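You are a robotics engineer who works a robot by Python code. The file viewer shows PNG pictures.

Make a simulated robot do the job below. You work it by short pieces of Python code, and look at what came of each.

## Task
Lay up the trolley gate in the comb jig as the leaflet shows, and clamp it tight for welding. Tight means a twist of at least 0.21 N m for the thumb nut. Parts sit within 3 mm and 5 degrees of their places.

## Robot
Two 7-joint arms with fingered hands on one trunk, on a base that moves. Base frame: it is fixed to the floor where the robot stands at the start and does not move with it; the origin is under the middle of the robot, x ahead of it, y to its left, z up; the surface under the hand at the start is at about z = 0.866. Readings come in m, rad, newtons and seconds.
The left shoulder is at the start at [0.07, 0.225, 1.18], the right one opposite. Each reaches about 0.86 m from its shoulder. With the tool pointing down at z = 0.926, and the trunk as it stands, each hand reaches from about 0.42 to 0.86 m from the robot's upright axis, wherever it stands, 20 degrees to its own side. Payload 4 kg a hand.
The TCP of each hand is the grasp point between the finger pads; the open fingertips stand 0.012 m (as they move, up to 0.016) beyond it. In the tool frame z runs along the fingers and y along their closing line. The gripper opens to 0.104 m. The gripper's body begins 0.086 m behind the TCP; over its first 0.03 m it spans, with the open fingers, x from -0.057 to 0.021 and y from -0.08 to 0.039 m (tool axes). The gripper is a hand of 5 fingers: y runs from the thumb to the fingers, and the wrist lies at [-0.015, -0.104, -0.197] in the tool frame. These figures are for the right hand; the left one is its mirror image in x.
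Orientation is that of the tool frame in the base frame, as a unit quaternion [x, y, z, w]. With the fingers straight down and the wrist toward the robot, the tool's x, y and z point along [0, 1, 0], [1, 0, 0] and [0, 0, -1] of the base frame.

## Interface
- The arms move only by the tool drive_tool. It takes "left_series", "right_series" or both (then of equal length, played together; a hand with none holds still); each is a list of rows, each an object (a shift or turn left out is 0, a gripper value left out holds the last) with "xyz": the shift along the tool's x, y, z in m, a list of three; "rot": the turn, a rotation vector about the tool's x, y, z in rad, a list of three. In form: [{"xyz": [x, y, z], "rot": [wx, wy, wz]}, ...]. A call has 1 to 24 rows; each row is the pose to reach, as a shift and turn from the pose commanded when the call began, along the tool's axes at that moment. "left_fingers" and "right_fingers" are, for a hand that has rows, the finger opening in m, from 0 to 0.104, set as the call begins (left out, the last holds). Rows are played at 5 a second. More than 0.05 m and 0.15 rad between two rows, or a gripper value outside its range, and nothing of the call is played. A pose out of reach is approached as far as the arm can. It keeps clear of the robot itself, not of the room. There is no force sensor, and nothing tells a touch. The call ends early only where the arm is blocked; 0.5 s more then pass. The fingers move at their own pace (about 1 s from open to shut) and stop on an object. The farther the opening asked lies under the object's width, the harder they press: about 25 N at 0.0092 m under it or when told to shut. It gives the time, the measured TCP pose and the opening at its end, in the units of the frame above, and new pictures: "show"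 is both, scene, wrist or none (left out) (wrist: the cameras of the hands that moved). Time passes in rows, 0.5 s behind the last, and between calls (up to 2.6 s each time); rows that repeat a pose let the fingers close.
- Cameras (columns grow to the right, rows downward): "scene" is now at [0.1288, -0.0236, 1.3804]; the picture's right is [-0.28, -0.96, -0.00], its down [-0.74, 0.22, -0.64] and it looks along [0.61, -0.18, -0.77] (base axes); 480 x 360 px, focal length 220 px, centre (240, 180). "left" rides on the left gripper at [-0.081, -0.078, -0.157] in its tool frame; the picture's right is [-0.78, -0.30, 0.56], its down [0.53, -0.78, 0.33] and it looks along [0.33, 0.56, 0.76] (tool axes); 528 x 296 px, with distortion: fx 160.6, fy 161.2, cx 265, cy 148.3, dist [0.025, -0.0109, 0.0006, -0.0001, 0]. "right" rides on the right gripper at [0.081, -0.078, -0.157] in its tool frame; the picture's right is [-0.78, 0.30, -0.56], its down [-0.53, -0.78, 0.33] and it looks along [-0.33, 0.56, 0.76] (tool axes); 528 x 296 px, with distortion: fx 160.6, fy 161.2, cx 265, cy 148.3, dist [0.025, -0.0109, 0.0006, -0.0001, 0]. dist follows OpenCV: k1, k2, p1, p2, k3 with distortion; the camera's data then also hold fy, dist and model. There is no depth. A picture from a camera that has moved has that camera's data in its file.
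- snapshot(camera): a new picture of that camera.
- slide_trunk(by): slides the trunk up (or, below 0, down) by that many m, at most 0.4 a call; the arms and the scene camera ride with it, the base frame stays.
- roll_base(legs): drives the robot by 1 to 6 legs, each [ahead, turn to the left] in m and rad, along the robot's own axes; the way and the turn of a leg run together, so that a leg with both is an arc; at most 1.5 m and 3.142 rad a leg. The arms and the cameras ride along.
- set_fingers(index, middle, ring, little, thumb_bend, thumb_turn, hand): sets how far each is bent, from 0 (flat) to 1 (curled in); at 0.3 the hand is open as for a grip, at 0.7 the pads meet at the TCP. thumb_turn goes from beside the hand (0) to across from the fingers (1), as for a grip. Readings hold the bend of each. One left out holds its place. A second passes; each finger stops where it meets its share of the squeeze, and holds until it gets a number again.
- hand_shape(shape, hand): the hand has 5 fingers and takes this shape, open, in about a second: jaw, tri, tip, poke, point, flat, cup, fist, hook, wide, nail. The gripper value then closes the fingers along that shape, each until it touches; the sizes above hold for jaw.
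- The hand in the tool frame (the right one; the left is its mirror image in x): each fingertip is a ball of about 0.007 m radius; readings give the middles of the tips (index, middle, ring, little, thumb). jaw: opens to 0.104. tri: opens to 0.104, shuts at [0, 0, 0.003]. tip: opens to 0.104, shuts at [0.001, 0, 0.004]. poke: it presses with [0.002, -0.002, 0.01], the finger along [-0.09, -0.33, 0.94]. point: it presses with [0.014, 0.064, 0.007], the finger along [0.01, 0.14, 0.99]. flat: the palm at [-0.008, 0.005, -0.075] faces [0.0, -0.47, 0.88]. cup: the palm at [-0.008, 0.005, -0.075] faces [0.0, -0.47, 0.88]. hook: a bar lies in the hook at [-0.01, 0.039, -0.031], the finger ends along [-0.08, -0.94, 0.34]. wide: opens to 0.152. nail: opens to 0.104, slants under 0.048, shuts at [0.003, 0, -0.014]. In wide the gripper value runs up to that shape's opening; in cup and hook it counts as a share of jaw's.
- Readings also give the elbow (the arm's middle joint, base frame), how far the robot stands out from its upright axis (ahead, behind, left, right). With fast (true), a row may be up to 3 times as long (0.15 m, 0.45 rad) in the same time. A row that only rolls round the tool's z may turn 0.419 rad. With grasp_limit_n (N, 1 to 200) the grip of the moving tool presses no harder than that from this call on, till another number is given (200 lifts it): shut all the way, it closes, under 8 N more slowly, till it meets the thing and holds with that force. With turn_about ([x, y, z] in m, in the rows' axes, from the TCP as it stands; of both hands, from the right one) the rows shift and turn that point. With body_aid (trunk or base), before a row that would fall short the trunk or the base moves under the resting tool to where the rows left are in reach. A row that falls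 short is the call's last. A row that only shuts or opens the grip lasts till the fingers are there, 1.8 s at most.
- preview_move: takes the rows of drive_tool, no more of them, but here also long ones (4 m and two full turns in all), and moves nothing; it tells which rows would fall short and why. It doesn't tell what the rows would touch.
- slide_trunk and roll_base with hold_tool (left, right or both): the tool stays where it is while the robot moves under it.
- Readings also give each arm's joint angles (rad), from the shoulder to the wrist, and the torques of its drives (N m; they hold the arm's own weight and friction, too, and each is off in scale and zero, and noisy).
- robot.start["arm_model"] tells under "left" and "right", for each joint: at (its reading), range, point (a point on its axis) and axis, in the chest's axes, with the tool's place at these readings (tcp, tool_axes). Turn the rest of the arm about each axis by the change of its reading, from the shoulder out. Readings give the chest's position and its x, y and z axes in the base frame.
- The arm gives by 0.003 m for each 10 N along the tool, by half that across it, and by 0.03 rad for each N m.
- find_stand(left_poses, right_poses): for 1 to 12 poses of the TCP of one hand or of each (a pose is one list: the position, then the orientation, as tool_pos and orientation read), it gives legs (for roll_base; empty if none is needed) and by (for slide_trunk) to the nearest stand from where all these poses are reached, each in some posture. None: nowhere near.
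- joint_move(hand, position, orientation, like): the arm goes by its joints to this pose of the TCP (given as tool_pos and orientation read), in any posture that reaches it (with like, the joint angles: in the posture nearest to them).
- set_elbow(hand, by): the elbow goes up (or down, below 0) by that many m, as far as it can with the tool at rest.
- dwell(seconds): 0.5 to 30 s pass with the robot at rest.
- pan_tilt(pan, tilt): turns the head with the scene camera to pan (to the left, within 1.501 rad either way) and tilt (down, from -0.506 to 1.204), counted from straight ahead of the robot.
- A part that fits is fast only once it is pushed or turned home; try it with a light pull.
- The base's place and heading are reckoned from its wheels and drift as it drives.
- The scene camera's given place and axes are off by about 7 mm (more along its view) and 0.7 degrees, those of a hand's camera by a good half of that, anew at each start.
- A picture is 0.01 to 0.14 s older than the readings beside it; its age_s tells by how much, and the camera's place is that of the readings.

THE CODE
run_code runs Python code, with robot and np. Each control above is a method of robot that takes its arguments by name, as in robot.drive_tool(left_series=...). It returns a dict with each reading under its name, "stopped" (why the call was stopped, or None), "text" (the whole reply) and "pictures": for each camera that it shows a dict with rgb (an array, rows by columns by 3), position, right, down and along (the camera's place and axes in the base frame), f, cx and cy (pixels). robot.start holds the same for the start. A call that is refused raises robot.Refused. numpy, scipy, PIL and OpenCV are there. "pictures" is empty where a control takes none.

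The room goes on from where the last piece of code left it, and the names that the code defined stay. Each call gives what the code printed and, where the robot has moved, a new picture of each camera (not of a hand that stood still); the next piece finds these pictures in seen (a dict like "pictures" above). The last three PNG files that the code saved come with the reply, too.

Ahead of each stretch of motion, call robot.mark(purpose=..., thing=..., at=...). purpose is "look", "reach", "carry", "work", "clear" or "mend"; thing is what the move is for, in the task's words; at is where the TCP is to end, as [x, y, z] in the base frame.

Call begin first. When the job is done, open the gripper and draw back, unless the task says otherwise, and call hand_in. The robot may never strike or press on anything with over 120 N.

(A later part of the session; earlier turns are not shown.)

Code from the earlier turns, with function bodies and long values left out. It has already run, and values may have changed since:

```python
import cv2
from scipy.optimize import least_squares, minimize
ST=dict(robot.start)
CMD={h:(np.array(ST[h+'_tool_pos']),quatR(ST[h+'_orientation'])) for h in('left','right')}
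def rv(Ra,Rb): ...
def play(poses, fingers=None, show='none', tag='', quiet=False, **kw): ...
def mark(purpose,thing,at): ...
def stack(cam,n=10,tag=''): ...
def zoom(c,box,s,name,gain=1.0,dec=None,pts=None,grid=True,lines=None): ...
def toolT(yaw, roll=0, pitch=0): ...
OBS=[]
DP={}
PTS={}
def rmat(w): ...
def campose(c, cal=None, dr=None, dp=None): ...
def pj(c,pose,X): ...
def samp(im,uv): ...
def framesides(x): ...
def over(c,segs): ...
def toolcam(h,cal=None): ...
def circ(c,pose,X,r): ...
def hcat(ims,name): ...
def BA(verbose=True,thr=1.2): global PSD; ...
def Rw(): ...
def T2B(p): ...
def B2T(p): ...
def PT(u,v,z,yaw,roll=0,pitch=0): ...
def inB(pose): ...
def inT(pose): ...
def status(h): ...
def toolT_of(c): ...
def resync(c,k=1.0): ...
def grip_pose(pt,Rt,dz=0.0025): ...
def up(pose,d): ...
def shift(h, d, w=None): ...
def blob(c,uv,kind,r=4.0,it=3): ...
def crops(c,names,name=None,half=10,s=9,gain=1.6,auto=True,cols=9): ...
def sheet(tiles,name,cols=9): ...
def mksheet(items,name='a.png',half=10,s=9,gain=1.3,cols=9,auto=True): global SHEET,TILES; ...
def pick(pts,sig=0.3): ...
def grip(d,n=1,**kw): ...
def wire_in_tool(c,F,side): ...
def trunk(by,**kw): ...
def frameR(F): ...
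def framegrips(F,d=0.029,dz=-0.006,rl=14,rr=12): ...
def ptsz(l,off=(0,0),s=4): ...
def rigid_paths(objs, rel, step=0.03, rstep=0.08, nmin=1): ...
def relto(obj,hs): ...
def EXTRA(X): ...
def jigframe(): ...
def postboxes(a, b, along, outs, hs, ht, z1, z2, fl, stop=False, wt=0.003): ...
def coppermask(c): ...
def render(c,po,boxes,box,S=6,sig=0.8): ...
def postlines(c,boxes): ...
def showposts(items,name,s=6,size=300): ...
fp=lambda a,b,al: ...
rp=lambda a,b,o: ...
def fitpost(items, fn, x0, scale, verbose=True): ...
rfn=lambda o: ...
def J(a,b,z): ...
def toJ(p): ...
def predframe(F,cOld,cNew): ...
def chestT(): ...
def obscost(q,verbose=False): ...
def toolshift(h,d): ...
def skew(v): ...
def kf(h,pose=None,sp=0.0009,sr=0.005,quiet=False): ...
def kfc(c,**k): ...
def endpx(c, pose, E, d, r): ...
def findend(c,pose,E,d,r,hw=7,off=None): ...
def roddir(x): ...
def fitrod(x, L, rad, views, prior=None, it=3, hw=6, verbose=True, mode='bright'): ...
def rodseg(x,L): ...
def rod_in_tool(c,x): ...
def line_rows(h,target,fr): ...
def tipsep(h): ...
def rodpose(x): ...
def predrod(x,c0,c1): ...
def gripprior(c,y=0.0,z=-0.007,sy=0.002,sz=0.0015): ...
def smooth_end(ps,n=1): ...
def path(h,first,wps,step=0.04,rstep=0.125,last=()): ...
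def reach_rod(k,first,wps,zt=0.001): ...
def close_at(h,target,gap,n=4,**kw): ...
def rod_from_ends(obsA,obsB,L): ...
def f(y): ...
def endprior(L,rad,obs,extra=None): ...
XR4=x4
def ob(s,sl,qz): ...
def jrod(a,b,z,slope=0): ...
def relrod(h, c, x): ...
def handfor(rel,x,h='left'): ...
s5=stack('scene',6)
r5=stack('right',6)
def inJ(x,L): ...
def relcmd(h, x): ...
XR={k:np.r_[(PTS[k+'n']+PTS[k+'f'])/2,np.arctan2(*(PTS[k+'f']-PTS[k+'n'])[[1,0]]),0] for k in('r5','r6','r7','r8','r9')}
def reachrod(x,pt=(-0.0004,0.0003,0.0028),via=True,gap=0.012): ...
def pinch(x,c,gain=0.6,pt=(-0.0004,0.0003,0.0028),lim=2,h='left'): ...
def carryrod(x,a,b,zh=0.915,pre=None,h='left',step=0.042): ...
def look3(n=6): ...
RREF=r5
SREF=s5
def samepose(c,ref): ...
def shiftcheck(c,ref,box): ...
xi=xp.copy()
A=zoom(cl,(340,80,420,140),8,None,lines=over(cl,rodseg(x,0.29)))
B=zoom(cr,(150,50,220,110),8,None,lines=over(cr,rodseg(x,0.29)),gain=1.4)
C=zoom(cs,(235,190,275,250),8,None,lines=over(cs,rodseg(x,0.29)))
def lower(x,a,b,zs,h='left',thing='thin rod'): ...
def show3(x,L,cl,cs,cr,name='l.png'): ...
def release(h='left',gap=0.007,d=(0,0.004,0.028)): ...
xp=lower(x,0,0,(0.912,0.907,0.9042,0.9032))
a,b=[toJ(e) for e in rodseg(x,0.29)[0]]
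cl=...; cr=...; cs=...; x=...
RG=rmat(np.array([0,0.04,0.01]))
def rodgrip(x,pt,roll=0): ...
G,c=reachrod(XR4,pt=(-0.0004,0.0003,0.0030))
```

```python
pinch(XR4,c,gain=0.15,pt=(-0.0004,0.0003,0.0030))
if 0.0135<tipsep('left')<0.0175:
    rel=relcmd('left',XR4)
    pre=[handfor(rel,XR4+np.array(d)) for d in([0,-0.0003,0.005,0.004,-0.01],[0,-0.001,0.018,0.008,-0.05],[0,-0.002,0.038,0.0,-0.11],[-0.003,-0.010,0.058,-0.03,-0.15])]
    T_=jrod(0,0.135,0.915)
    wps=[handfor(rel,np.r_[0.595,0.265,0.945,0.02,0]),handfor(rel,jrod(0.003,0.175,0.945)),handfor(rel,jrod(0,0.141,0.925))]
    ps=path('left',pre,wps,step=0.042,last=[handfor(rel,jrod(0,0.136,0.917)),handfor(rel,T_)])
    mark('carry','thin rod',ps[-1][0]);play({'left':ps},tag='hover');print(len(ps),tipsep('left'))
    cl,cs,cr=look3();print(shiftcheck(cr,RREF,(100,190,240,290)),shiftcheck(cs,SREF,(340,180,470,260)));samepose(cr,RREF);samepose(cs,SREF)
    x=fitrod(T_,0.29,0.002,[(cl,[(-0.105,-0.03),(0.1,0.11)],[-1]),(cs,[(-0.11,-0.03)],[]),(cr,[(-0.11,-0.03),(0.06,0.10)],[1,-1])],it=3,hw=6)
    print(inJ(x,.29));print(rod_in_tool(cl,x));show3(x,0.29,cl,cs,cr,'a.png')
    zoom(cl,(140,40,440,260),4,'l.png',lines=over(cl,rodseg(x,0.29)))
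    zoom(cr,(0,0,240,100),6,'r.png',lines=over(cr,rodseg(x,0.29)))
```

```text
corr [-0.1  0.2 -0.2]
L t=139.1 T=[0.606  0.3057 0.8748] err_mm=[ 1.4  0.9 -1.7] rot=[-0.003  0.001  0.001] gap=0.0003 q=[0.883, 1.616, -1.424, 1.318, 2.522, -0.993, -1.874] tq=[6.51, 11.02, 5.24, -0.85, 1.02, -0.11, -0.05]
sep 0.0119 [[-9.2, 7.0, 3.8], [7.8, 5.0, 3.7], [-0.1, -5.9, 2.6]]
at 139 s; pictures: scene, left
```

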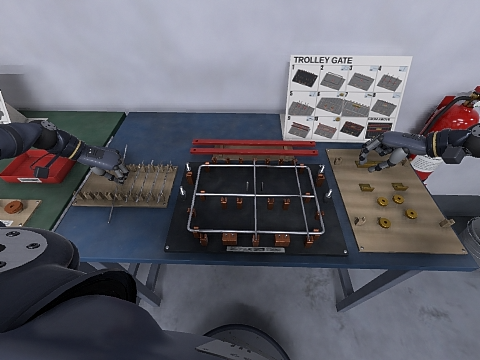

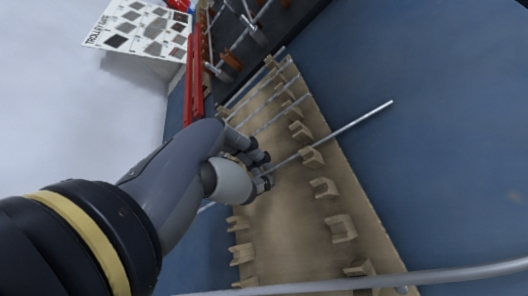

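```python
c2=stack('left',8);s2=stack('scene',8);samepose(s2,SREF);print(ST['t'],tipsep('left'),ST['left_fingertips'])
x=fitrod(XR4,0.29,0.002,[(c2,[(-0.14,-0.085),(-0.05,-0.02),(0.1,0.12)],[-1]),(s2,[(-0.14,-0.1),(0.1,0.14)],[1])],it=3,hw=6)
print(XR4,x,rodseg(x,.29),rod_in_tool(c2,x))
A=zoom(c2,(180,80,420,240),5,None,lines=over(c2,rodseg(XR4,0.29)));B=zoom(s2,(90,135,160,235),8,None,lines=over(s2,rodseg(x,0.29)))
hcat([A,B],'l.png')
```

```text
139.1 0.0119 [[-0.0092, 0.007, 0.0038], [0.0078, 0.005, 0.0037], [0.0256, -0.007, -0.0592], [0.0376, -0.0076, -0.0658], [-0.0001, -0.0059, 0.0026]]
  lines [(132, 11, -0.01, 0.15), (133, 10, -0.03, 0.12)] ends [(132, -1, 0.03), (133, 1, 0.23)]
[0.6047 0.3048 0.8733 0.0916 0.1536] [0.6052 0.3042 0.8783 0.0939 0.1775] [(array([0.4631, 0.2908, 0.8527]), array([0.7473, 0.3176, 0.9039]))] (array([-0.0002,  0.0013, -0.0041]), array([ 0.998 ,  0.0082, -0.0627]))
at 139 s; pictures: l.png
```

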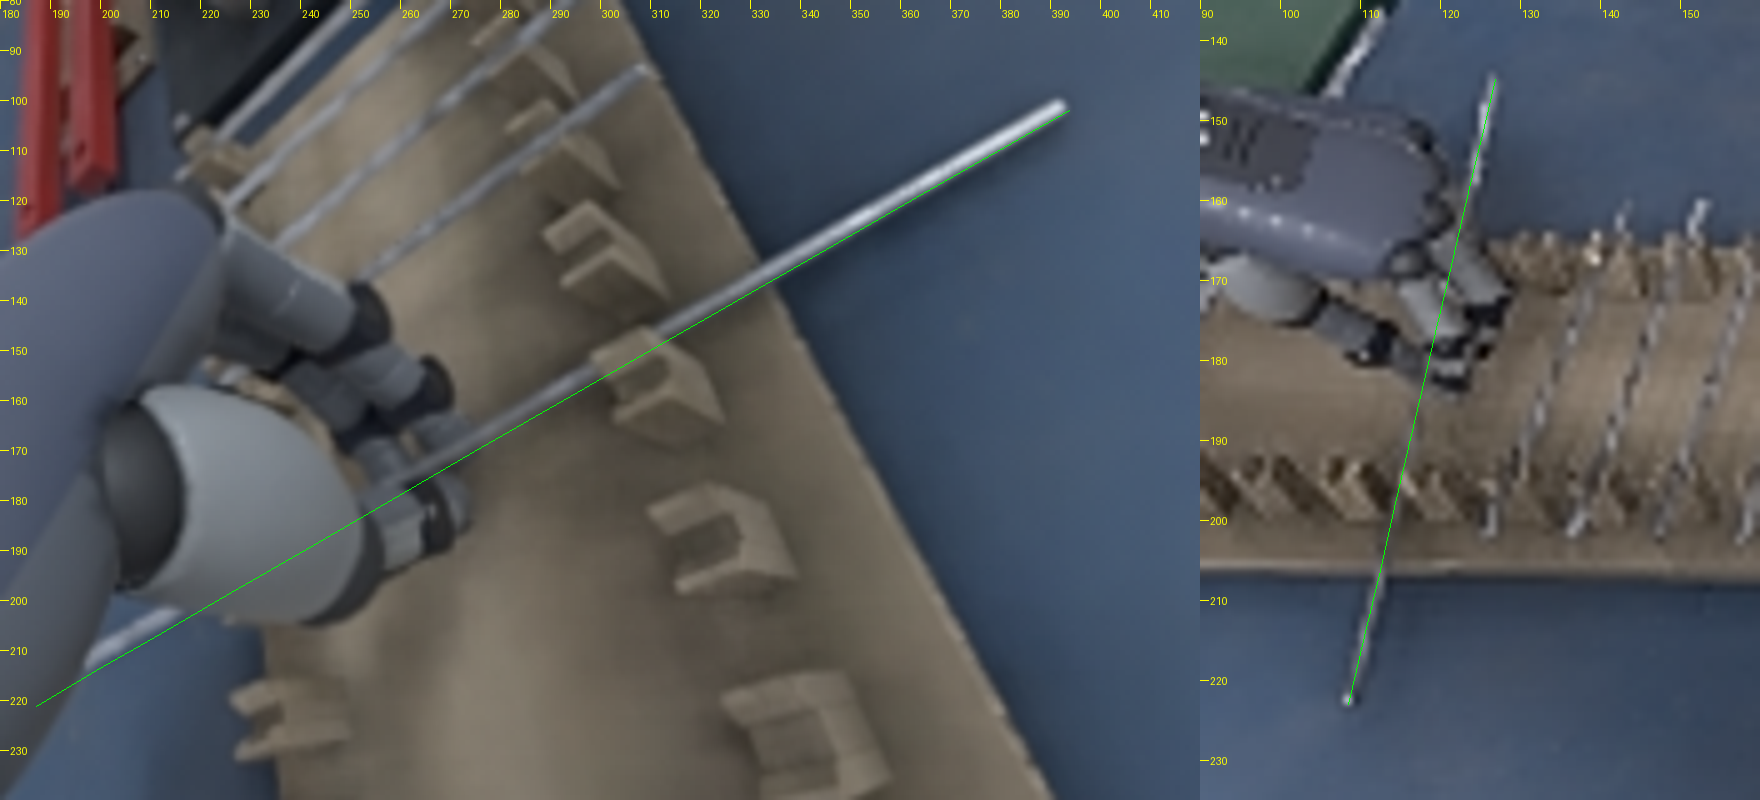

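```python
mark('mend','long thin rod',CMD['left'][0]+[0,0,0.001])
p,R=CMD['left']
play({'left':[(p+[0,0,0.0004],R),(p+[0,0,0.0008],R)]},{'left':0.011},tag='reopen')
c2=stack('left',8);s2=stack('scene',8);samepose(s2,SREF);print(ST['t'],tipsep('left'),ST['left_fingertips'])
x=fitrod(XR4,0.29,0.002,[(c2,[(-0.14,-0.085),(-0.05,-0.02),(0.1,0.12)],[-1]),(s2,[(-0.14,-0.1),(0.1,0.14)],[1])],it=3,hw=6)
print(XR4,x,rodseg(x,.29),rod_in_tool(c2,x))
A=zoom(c2,(180,80,420,240),5,None,lines=over(c2,rodseg(XR4,0.29)));B=zoom(s2,(90,135,160,235),8,None,lines=over(s2,rodseg(x,0.29)))
hcat([A,B],'l.png')
mksheet([(c2,'r6n r7n r8n r9n rkFR stBL hAL hBL stFL rkBR')],'a.png',half=9,s=9,cols=10)
```

```text
L t=140.4 T=[0.6046 0.3057 0.8767] err_mm=[-0.1  0.9 -0.6] rot=[-0.003  0.001  0.001] gap=0.011 q=[0.883, 1.62, -1.422, 1.323, 2.522, -0.993, -1.873] tq=[6.28, 11.01, 5.2, -0.71, 1.04, -0.08, -0.05]
140.4 0.02495 [[-0.0084, 0.0117, 0.0037], [0.0076, 0.013, 0.0045], [0.0246, -0.0069, -0.0553], [0.0366, -0.0082, -0.0621], [-0.0001, -0.0126, 0.0035]]
  lines [(134, 12, -0.03, 0.54), (135, 10, -0.06, 0.06)] ends [(134, -1, 0.04), (135, 1, 0.36)]
[0.6047 0.3048 0.8733 0.0916 0.1536] [0.6038 0.3054 0.8739 0.1017 0.1459] [(array([0.4611, 0.2908, 0.8528]), array([0.7465, 0.3199, 0.895 ]))] (array([-0.0018,  0.0001,  0.002 ]), array([ 0.9995,  0.0009, -0.0324]))
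at 140 s; pictures: scene, left, l.png, a.png
```

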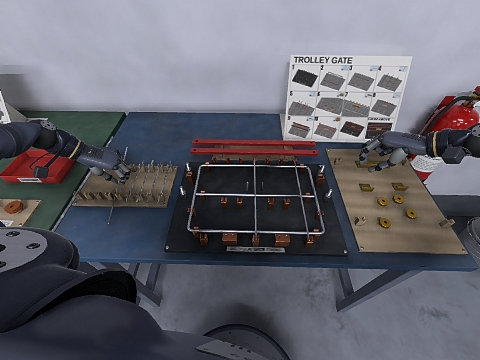

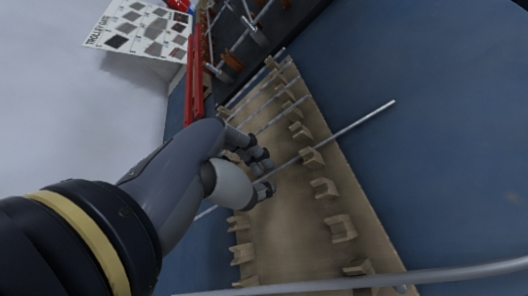

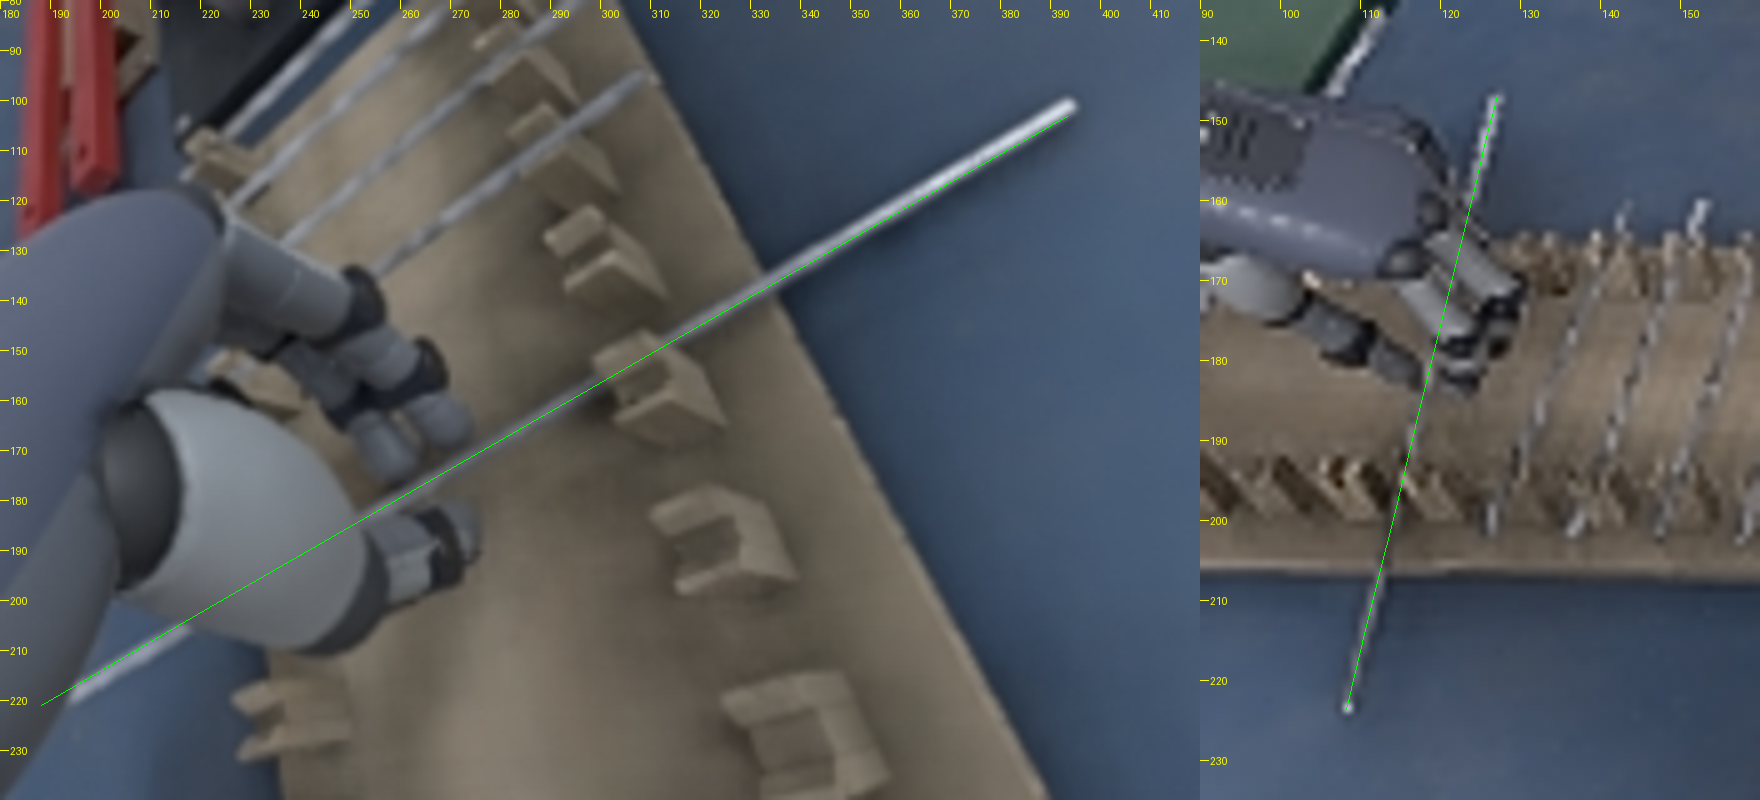

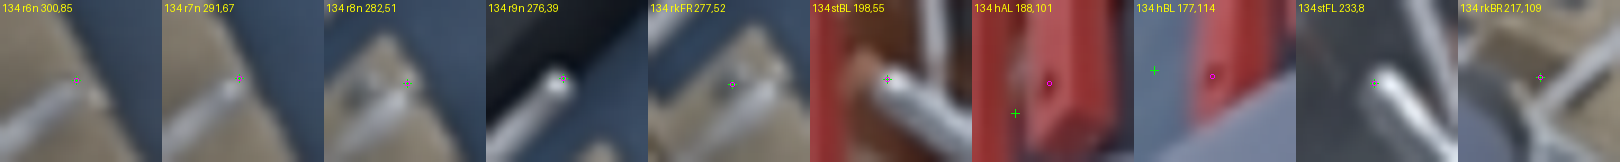

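```python
XR4=x
p,R=CMD['left'];tgt=(p+R@np.array([-0.0011,-0.0002,-0.0013]),R)
mark('mend','long thin rod',tgt[0])
close_at('left',tgt,0.0,n=3,grasp_limit_n=2)
c2=stack('left',8);s2=stack('scene',8);samepose(s2,SREF)
x=fitrod(XR4,0.29,0.002,[(c2,[(-0.14,-0.085),(-0.05,-0.02),(0.1,0.12)],[-1]),(s2,[(-0.14,-0.1),(0.1,0.14)],[1])],it=3,hw=6)
print(XR4,x,rodseg(x,.29),rod_in_tool(c2,x))
A=zoom(c2,(180,80,420,240),5,'l.png',lines=over(c2,rodseg(XR4,0.29)))
```

```text
L t=141.5 T=[0.6044 0.3063 0.8779] err_mm=[ 1.   1.4 -0.6] rot=[-0.001  0.001  0.001] gap=0.0017 q=[0.883, 1.627, -1.422, 1.33, 2.522, -0.993, -1.871] tq=[6.2, 10.66, 5.15, -0.98, 1.04, -0.07, -0.08]
sep 0.01615 [[-8.2, 7.4, 4.1], [9.1, 6.7, 3.4], [-0.1, -9.1, 2.9]]
  lines [(136, 12, -0.02, 0.75), (137, 10, -0.06, 0.05)] ends [(136, -1, 0.04), (137, 1, 0.37)]
[0.6038 0.3054 0.8739 0.1017 0.1459] [0.6039 0.3064 0.8746 0.0972 0.1467] [(array([0.4612, 0.2925, 0.8534]), array([0.7467, 0.3203, 0.8958]))] (array([-0.0007, -0.0005,  0.0031]), array([ 0.9994,  0.0063, -0.0343]))
at 141 s; pictures: scene, left, l.png
```

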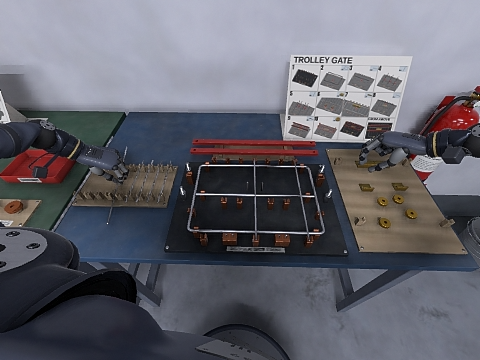

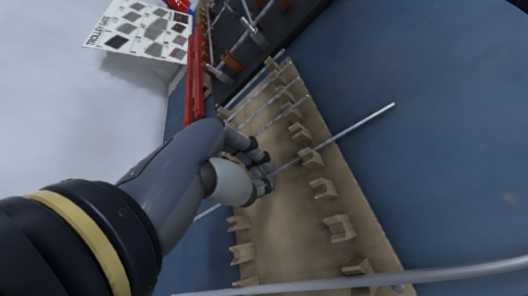

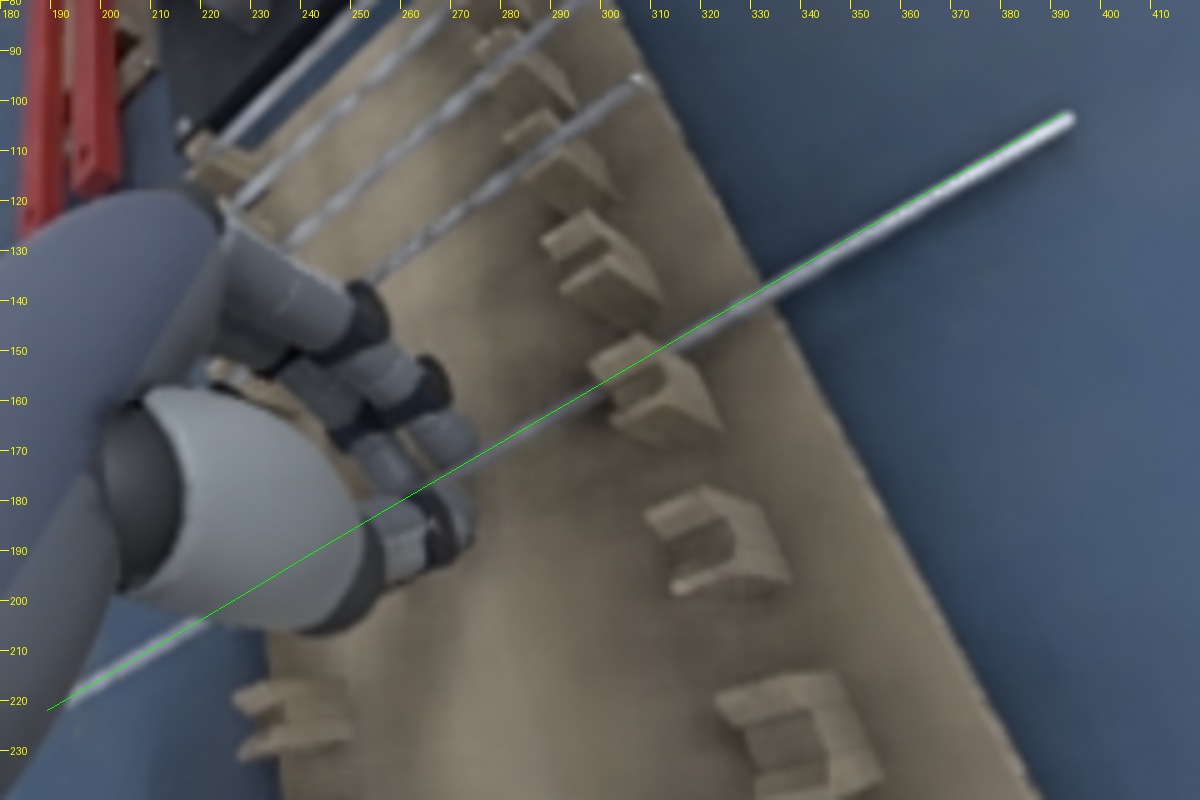

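```python
XR4=np.r_[0.6038,0.3056,0.8742,0.0985,0.1465]
rel=relcmd('left',XR4)
pre=[handfor(rel,XR4+np.array(d)) for d in([0,-0.0003,0.004,0.003,-0.005],[0,-0.001,0.016,0.006,-0.04],[0,-0.002,0.036,0.0,-0.10],[-0.003,-0.010,0.056,-0.03,-0.14])]
T_=jrod(0,0.135,0.915)
wps=[handfor(rel,np.r_[0.595,0.265,0.945,0.02,0]),handfor(rel,jrod(0.003,0.175,0.945)),handfor(rel,jrod(0,0.141,0.925))]
ps=path('left',pre,wps,step=0.042,last=[handfor(rel,jrod(0,0.136,0.917)),handfor(rel,T_)])
mark('carry','long thin rod',ps[-1][0]);play({'left':ps},tag='hover');print(len(ps),tipsep('left'))
cl,cs,cr=look3();print(shiftcheck(cr,RREF,(100,190,240,290)),shiftcheck(cs,SREF,(340,180,470,260)));samepose(cr,RREF);samepose(cs,SREF)
x=fitrod(T_,0.29,0.002,[(cl,[(-0.105,-0.03),(0.1,0.11)],[-1]),(cs,[(-0.11,-0.03)],[]),(cr,[(-0.11,-0.03),(0.06,0.10)],[1,-1])],it=3,hw=6)
print(inJ(x,.29));print(rod_in_tool(cl,x));show3(x,0.29,cl,cs,cr,'a.png')
zoom(cl,(140,40,440,260),4,'l.png',lines=over(cl,rodseg(x,0.29)))
zoom(cr,(0,0,240,100),6,'r.png',lines=over(cr,rodseg(x,0.29)))
```

```text
L t=144.9 T=[ 0.5428 -0.0007  0.9207] err_mm=[-1.  -0.4  1.4] rot=[-0.001  0.003  0.002] gap=0.0017 q=[1.054, 1.309, -1.321, 1.934, 1.813, -0.876, -0.742] tq=[10.33, 6.23, 6.1, 1.92, 0.85, 0.59, -0.11]
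14 0.01615
[-0.13  0.16] [-0.33  0.33]
  lines [(138, 12, 0.03, 0.09), (139, 10, -0.1, 0.39), (140, 15, -0.15, 0.79)] ends [(138, -1, -0.1), (140, 1, -1.74)]
('ends J', array([-144.3,  132.1,  912.9]), array([145.7, 131.7, 912.4]), 'centre', array([  0.7, 131.9, 912.6]))
(array([0.0013, 0.002 , 0.0074]), array([ 0.9994,  0.0067, -0.0337]))
at 145 s; pictures: scene, left, a.png, l.png, r.png
```

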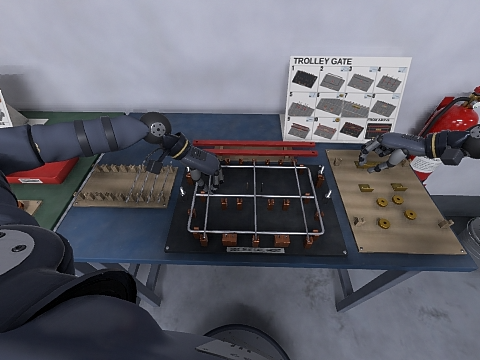

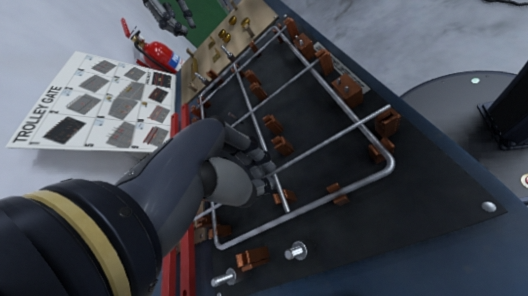

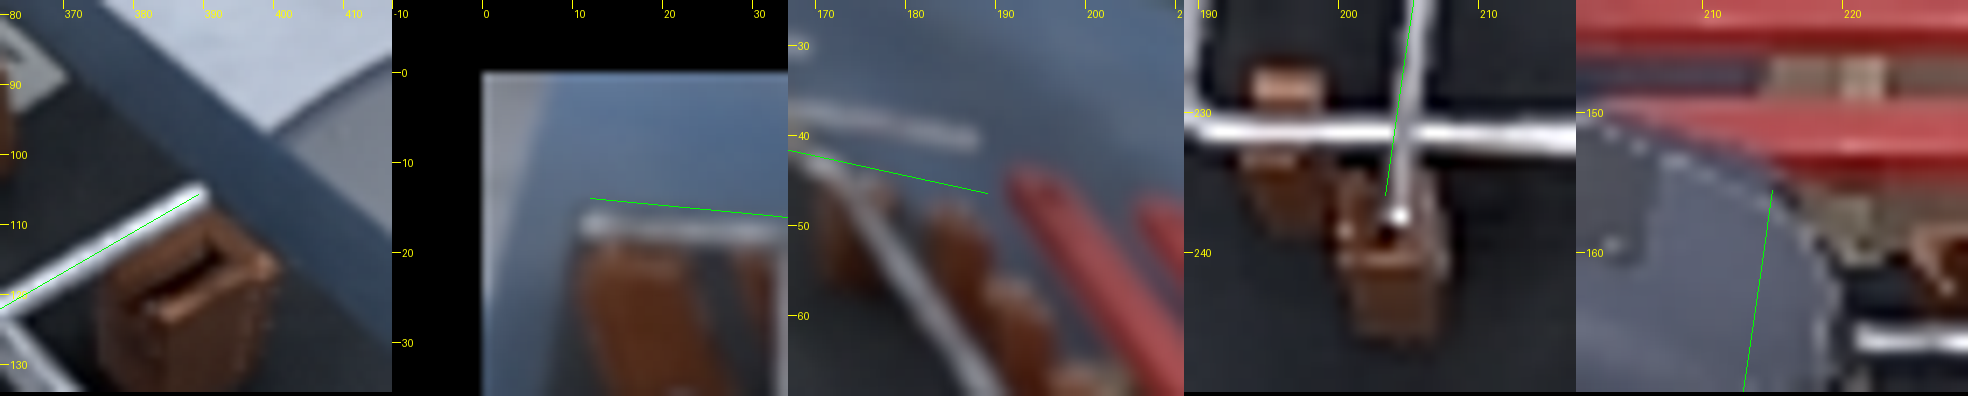

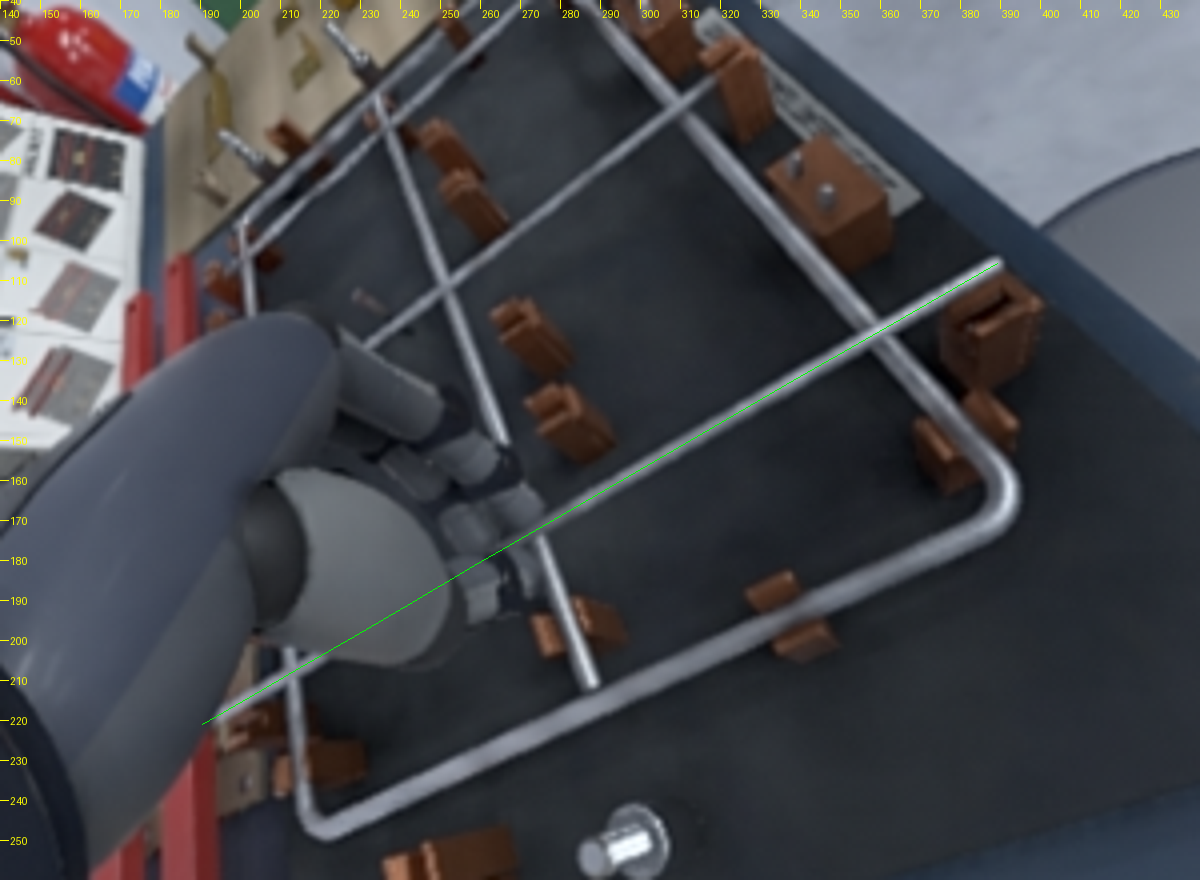

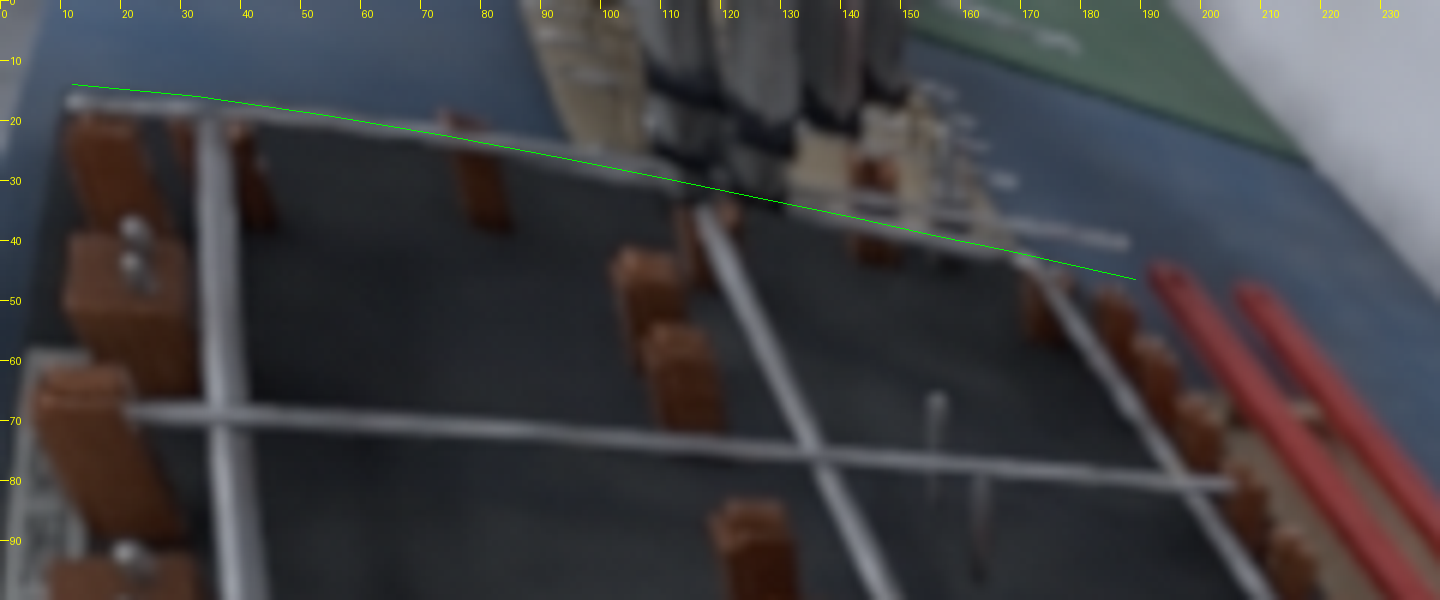

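```python
def solvepose(c):
    o=[q for q in OBS if q[0]==c['id']];X=np.array([PTS[q[1]] for q in o]);uv=np.array([q[2:4] for q in o]);sg=np.array([q[4] for q in o])
    def f(e): return np.r_[((pj(c,campose(c,dp={c['id']:e}),X)-uv)/sg[:,None]).ravel(),e[:3]/0.001,e[3:]/0.003]
    DP[c['id']]=least_squares(f,np.zeros(6),loss='soft_l1',x_scale=0.001).x
    print(c['id'],'dp',np.round(DP[c['id']]*1000,1),'res',np.round((pj(c,campose(c),X)-uv),1).tolist())
xi=jrod(0,0.133,0.916,2.8)
x=fitrod(xi,0.29,0.002,[(cl,[(-0.105,-0.03),(0.1,0.11)],[-1]),(cs,[(-0.11,-0.03)],[]),(cr,[(0.09,0.14)],[1])],it=3,hw=4,prior=endprior(0.29,0.002,[(cr,-1,(11.5,17),0.4),(cs,-1,(204.4,237.3),0.4)]))
print(inJ(x,.29));print(rod_in_tool(cl,x));show3(x,0.29,cl,cs,cr,'l.png')
mksheet([(cl,'sFL stFL stBL t1 t2 t3 t4 stFR stBR hAR rkBR')],'a.png',half=9,s=9,cols=11)
```

```text
lines [(138, 12, 0.04, 0.07), (139, 10, -0.06, 0.05), (140, 6, -0.01, 0.17)] ends [(138, -1, -0.02), (140, 1, 0.11)]
('ends J', array([-145.9,  129.9,  908.8]), array([143.5, 138. , 924.6]), 'centre', array([ -1.2, 134. , 916.7]))
(array([-0.0007, -0.0001,  0.0034]), array([ 0.9957, -0.022 , -0.0895]))
at 145 s; pictures: l.png, a.png
```

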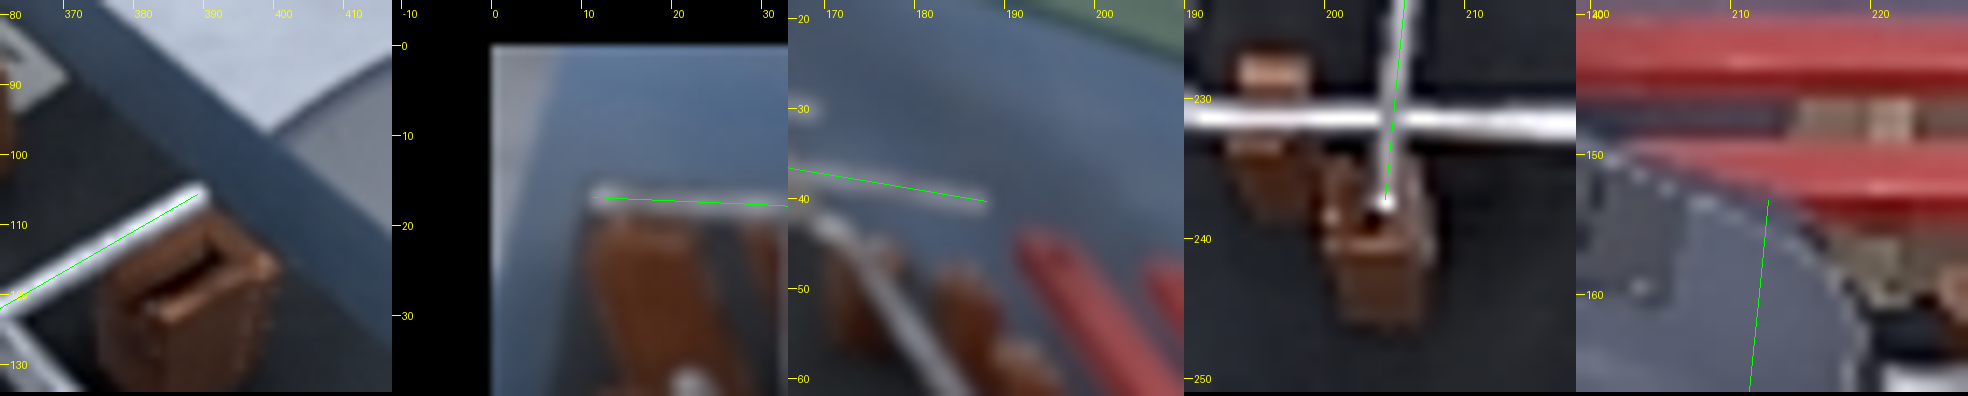

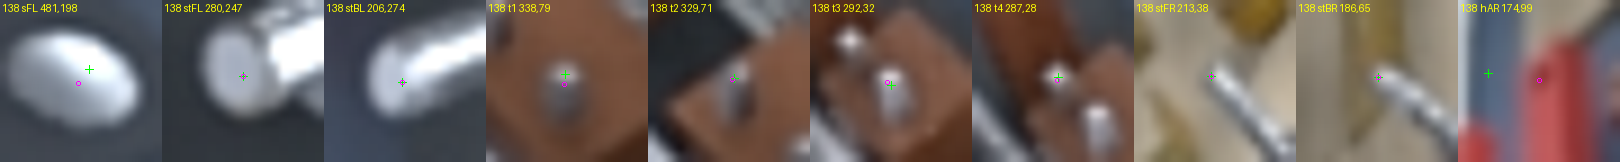

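```python
pick([(75,80),(232,71),(390,79),(565,78),(735,77),(890,80),(1058,77),(1214,73),(1382,74),(1541,77)],0.4);solvepose(cl)
x=fitrod(x,0.29,0.002,[(cl,[(-0.105,-0.03),(0.1,0.11)],[-1]),(cs,[(-0.11,-0.03)],[]),(cr,[(0.09,0.14)],[1])],it=3,hw=4,prior=endprior(0.29,0.002,[(cr,-1,(11.5,17),0.4),(cs,-1,(204.4,237.3),0.4)]))
print(inJ(x,.29));print(rod_in_tool(cl,x))
xp=lower(x,0,0.135,(0.915,0.911,0.9065,0.9035,0.9028),thing='long thin rod')
cl,cs,cr=look3();samepose(cr,RREF);samepose(cs,SREF)
x=fitrod(xp,0.29,0.002,[(cl,[(-0.105,-0.03),(0.1,0.11)],[-1]),(cs,[(-0.11,-0.03)],[]),(cr,[(0.125,0.14)],[1])],it=3,hw=4,prior=gripprior(cl,0,0.003,0.001,0.001))
print(inJ(x,.29));print(rod_in_tool(cl,x));show3(x,0.29,cl,cs,cr,'a.png')
zoom(cr,(0,0,240,100),6,'r.png')
```

```text
138 dp [ 0.   0.9 -0.9 -2.4  1.5  2.4] res [[0.2, 0.3], [0.3, 0.0], [0.3, -0.3], [-0.2, 0.3], [-0.4, -0.1], [-0.1, -0.1], [0.0, 0.0], [-0.0, 0.0], [-0.2, -0.1], [-0.1, -0.0]]
  lines [(138, 12, -0.05, 0.06), (139, 10, 0.11, 0.04), (140, 6, -0.05, 0.18)] ends [(138, -1, -0.04), (140, 1, -0.07)]
('ends J', array([-145.9,  130.2,  908.5]), array([143.6, 139.2, 923.9]), 'centre', array([ -1.1, 134.7, 916.2]))
(array([-0.0006, -0.0002,  0.003 ]), array([ 0.9957, -0.0227, -0.0901]))
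L t=146.2 T=[ 0.5468 -0.0006  0.9065] err_mm=[ 1.7 -0.5  0.7] rot=[-0.002 -0.004  0.002] gap=0.002 q=[1.031, 1.265, -1.321, 1.857, 1.876, -0.913, -0.822] tq=[11.16, 5.91, 5.76, 1.8, 0.81, 0.55, -0.05]
sep 0.01615
  lines [(141, 12, -0.01, 0.12), (142, 10, -0.01, 0.05), (143, 3, 0.01, 0.09)] ends [(141, -1, 0.1), (143, 1, 0.57)]
('ends J', array([-142.9,  134.4,  901.2]), array([147. , 133. , 903.4]), 'centre', array([  2. , 133.7, 902.3]))
(array([-0.001 ,  0.0002,  0.004 ]), array([ 0.9958, -0.0207, -0.0892]))
at 146 s; pictures: scene, left, a.png, r.png
```

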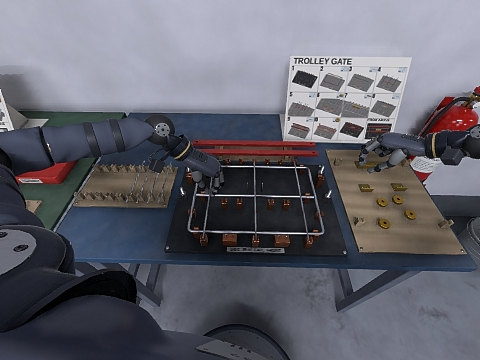

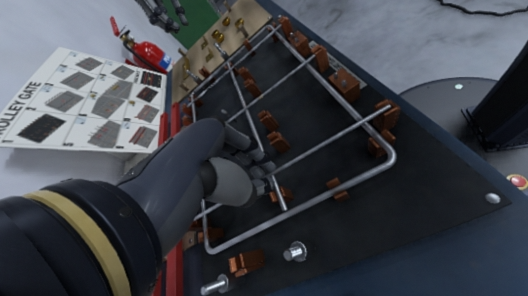

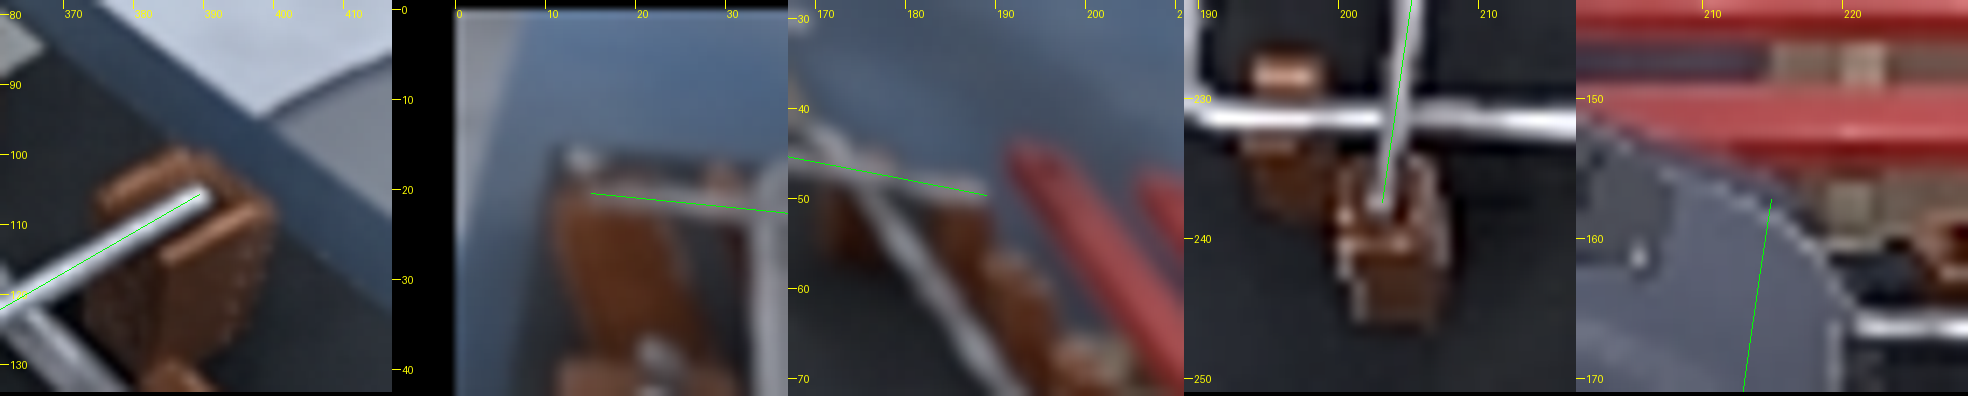

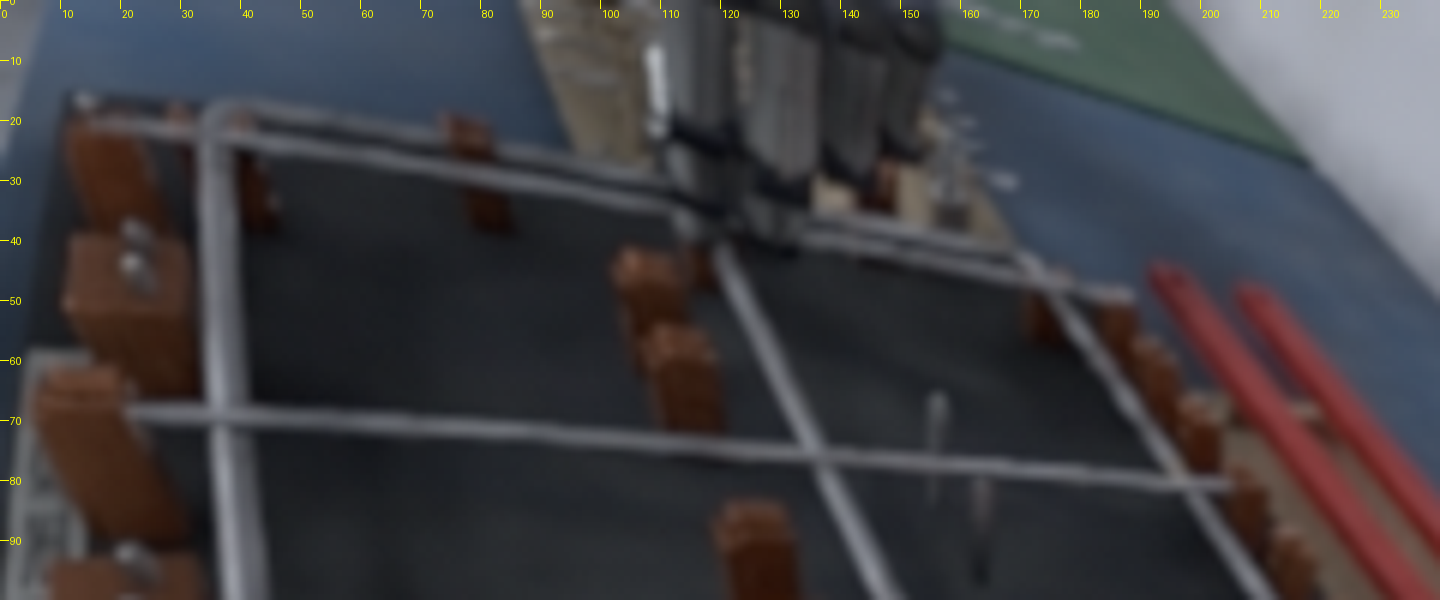

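```python
q=inT(CMD['left']);q=(q[0]+[-0.0014,0.0007,0],q[1]);mark('carry','long thin rod',T2B(q[0]))
play({'left':[inB(q)]},tag='adj')
release();cl,cs,cr=look3();samepose(cr,RREF);samepose(cs,SREF)
x=fitrod(jrod(0,0.135,0.8965),0.29,0.002,[(cl,[(-0.105,-0.03)],[]),(cs,[(-0.11,-0.02)],[]),(cr,[(-0.10,-0.03),(0.03,0.10)],[])],it=3,hw=3);print(inJ(x,.29));show3(x,0.29,cl,cs,cr)
zoom(cr,(0,0,240,100),6,'r.png')
```

```text
L t=146.7 T=[0.5432 0.0006 0.9065] err_mm=[-0.5 -0.1  0.7] rot=[-0.002 -0.004  0.002] gap=0.0027 q=[1.03, 1.272, -1.321, 1.866, 1.876, -0.909, -0.82] tq=[11.29, 6.41, 6.2, 1.97, 0.84, 0.55, -0.03]
L t=148.0 T=[0.5447 0.0037 0.9323] err_mm=[ 1.  -1.  -1.5] rot=[-0.004 -0.004  0.003] gap=0.0076 q=[1.063, 1.302, -1.288, 1.895, 1.897, -0.962, -0.796] tq=[10.53, 5.31, 5.9, 1.29, 0.93, 0.4, -0.09]
  lines [(144, 9, 0.02, 0.02), (145, 11, -0.06, 0.05), (146, 16, 0.03, 0.07)] ends []
('ends J', array([-145. ,  134. ,  896.2]), array([145. , 133.3, 896. ]), 'centre', array([ -0. , 133.7, 896.1]))
at 148 s; pictures: scene, left, l.png, r.png
```

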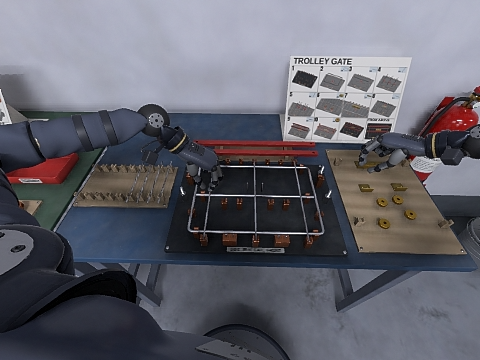

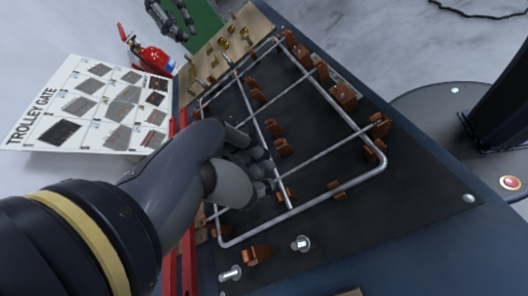

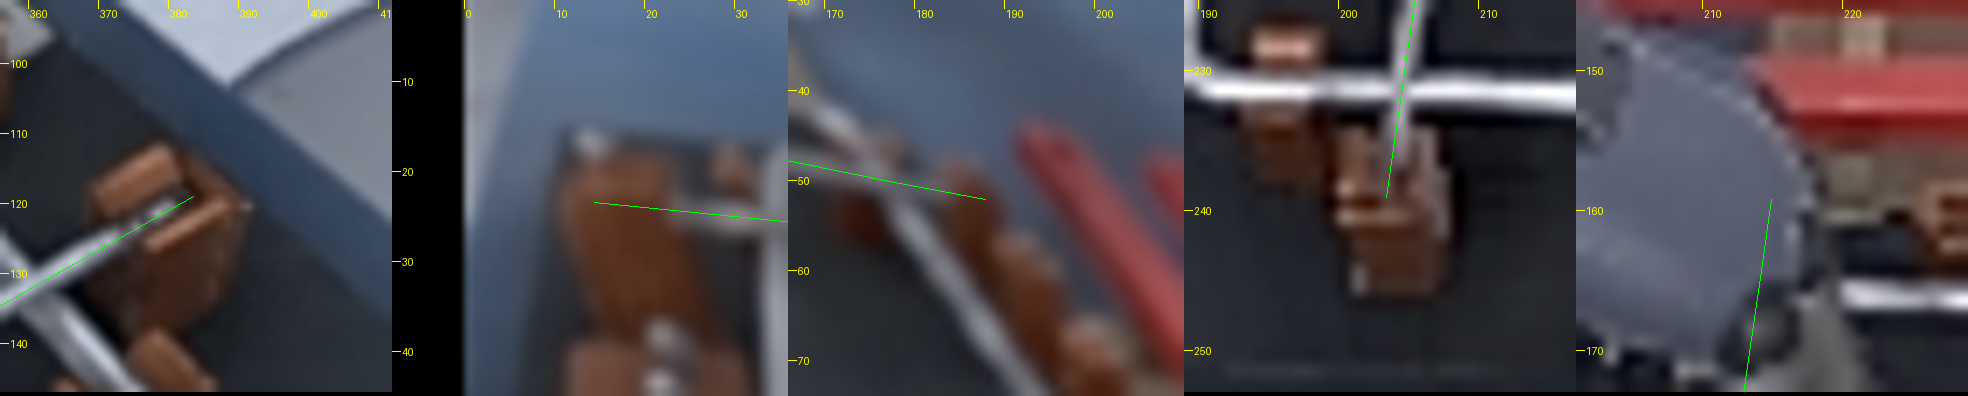

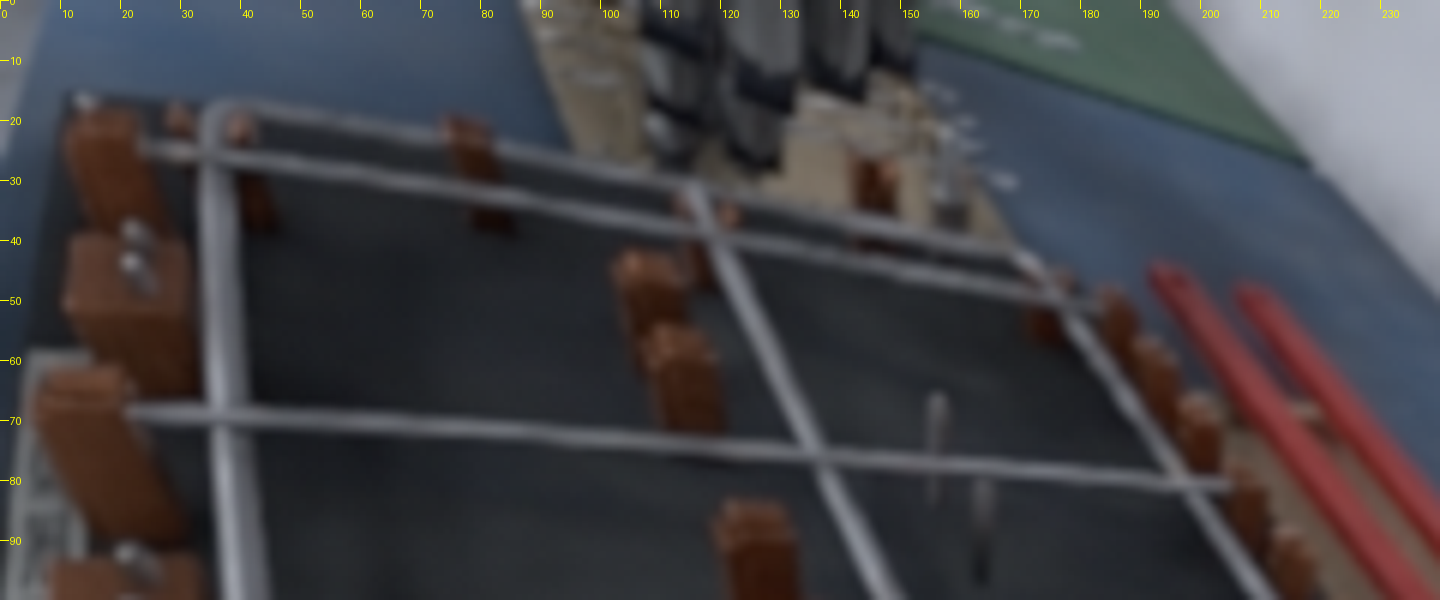

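```python
PT_S=(-0.0004,0.0002,0.0033)
def reachrod(x,pt=PT_S,gap=0.012):
    G=rodgrip(x,pt);p0,R0=inT(CMD['left']);D=np.linalg.norm((G[0]-p0)[:2])
    mid=lambda s,z:(np.r_[(p0+(G[0]-p0)*s)[:2],z],R0@rmat(rv(R0,G[1])*min(1,s*1.3)))
    s1=min(0.3,0.05/D);s2=1-min(0.3,0.04/D)
    wps=[inB(mid(s1,0.953)),inB(mid(s2,0.951)),inB((G[0]+[0,-0.008,0.042],G[1])),inB(up(G,0.024))]
    ps=path('left',[inB(mid(s1*0.35,p0[2]+0.012))],wps,step=0.044,last=[inB(up(G,z)) for z in(0.011,0.003,0)])
    mark('reach','short thin rod',T2B(G[0]))
    play({'left':ps},{'left':gap},tag='reach');print(len(ps))
    c=stack('left',6);print(rod_in_tool(c,x))
    return G,c
G,c=reachrod(XR['r9'])
zoom(c,(170,60,440,260),5,'l.png',lines=over(c,rodseg(XR['r9'],0.175)+rodseg(XR['r8'],0.175)))
mksheet([(c,'sFL stFL stBL t1 t2 r8n r7n r6n r8f r7f r6f rkFR')],'a.png',half=9,s=9,cols=11)
```

```text
L t=150.2 T=[0.6032 0.1537 0.8864] err_mm=[-1.5  1.4  0.4] rot=[ 0.    -0.004 -0.004] gap=0.0135 q=[0.902, 1.424, -1.25, 1.524, 2.178, -1.033, -1.374] tq=[9.81, 9.63, 6.02, 0.78, 0.93, 0.19, -0.03]
8
(array([0.0001, 0.0012, 0.0037]), array([ 0.9993,  0.007 , -0.0362]))
at 150 s; pictures: scene, left, l.png, a.png
```

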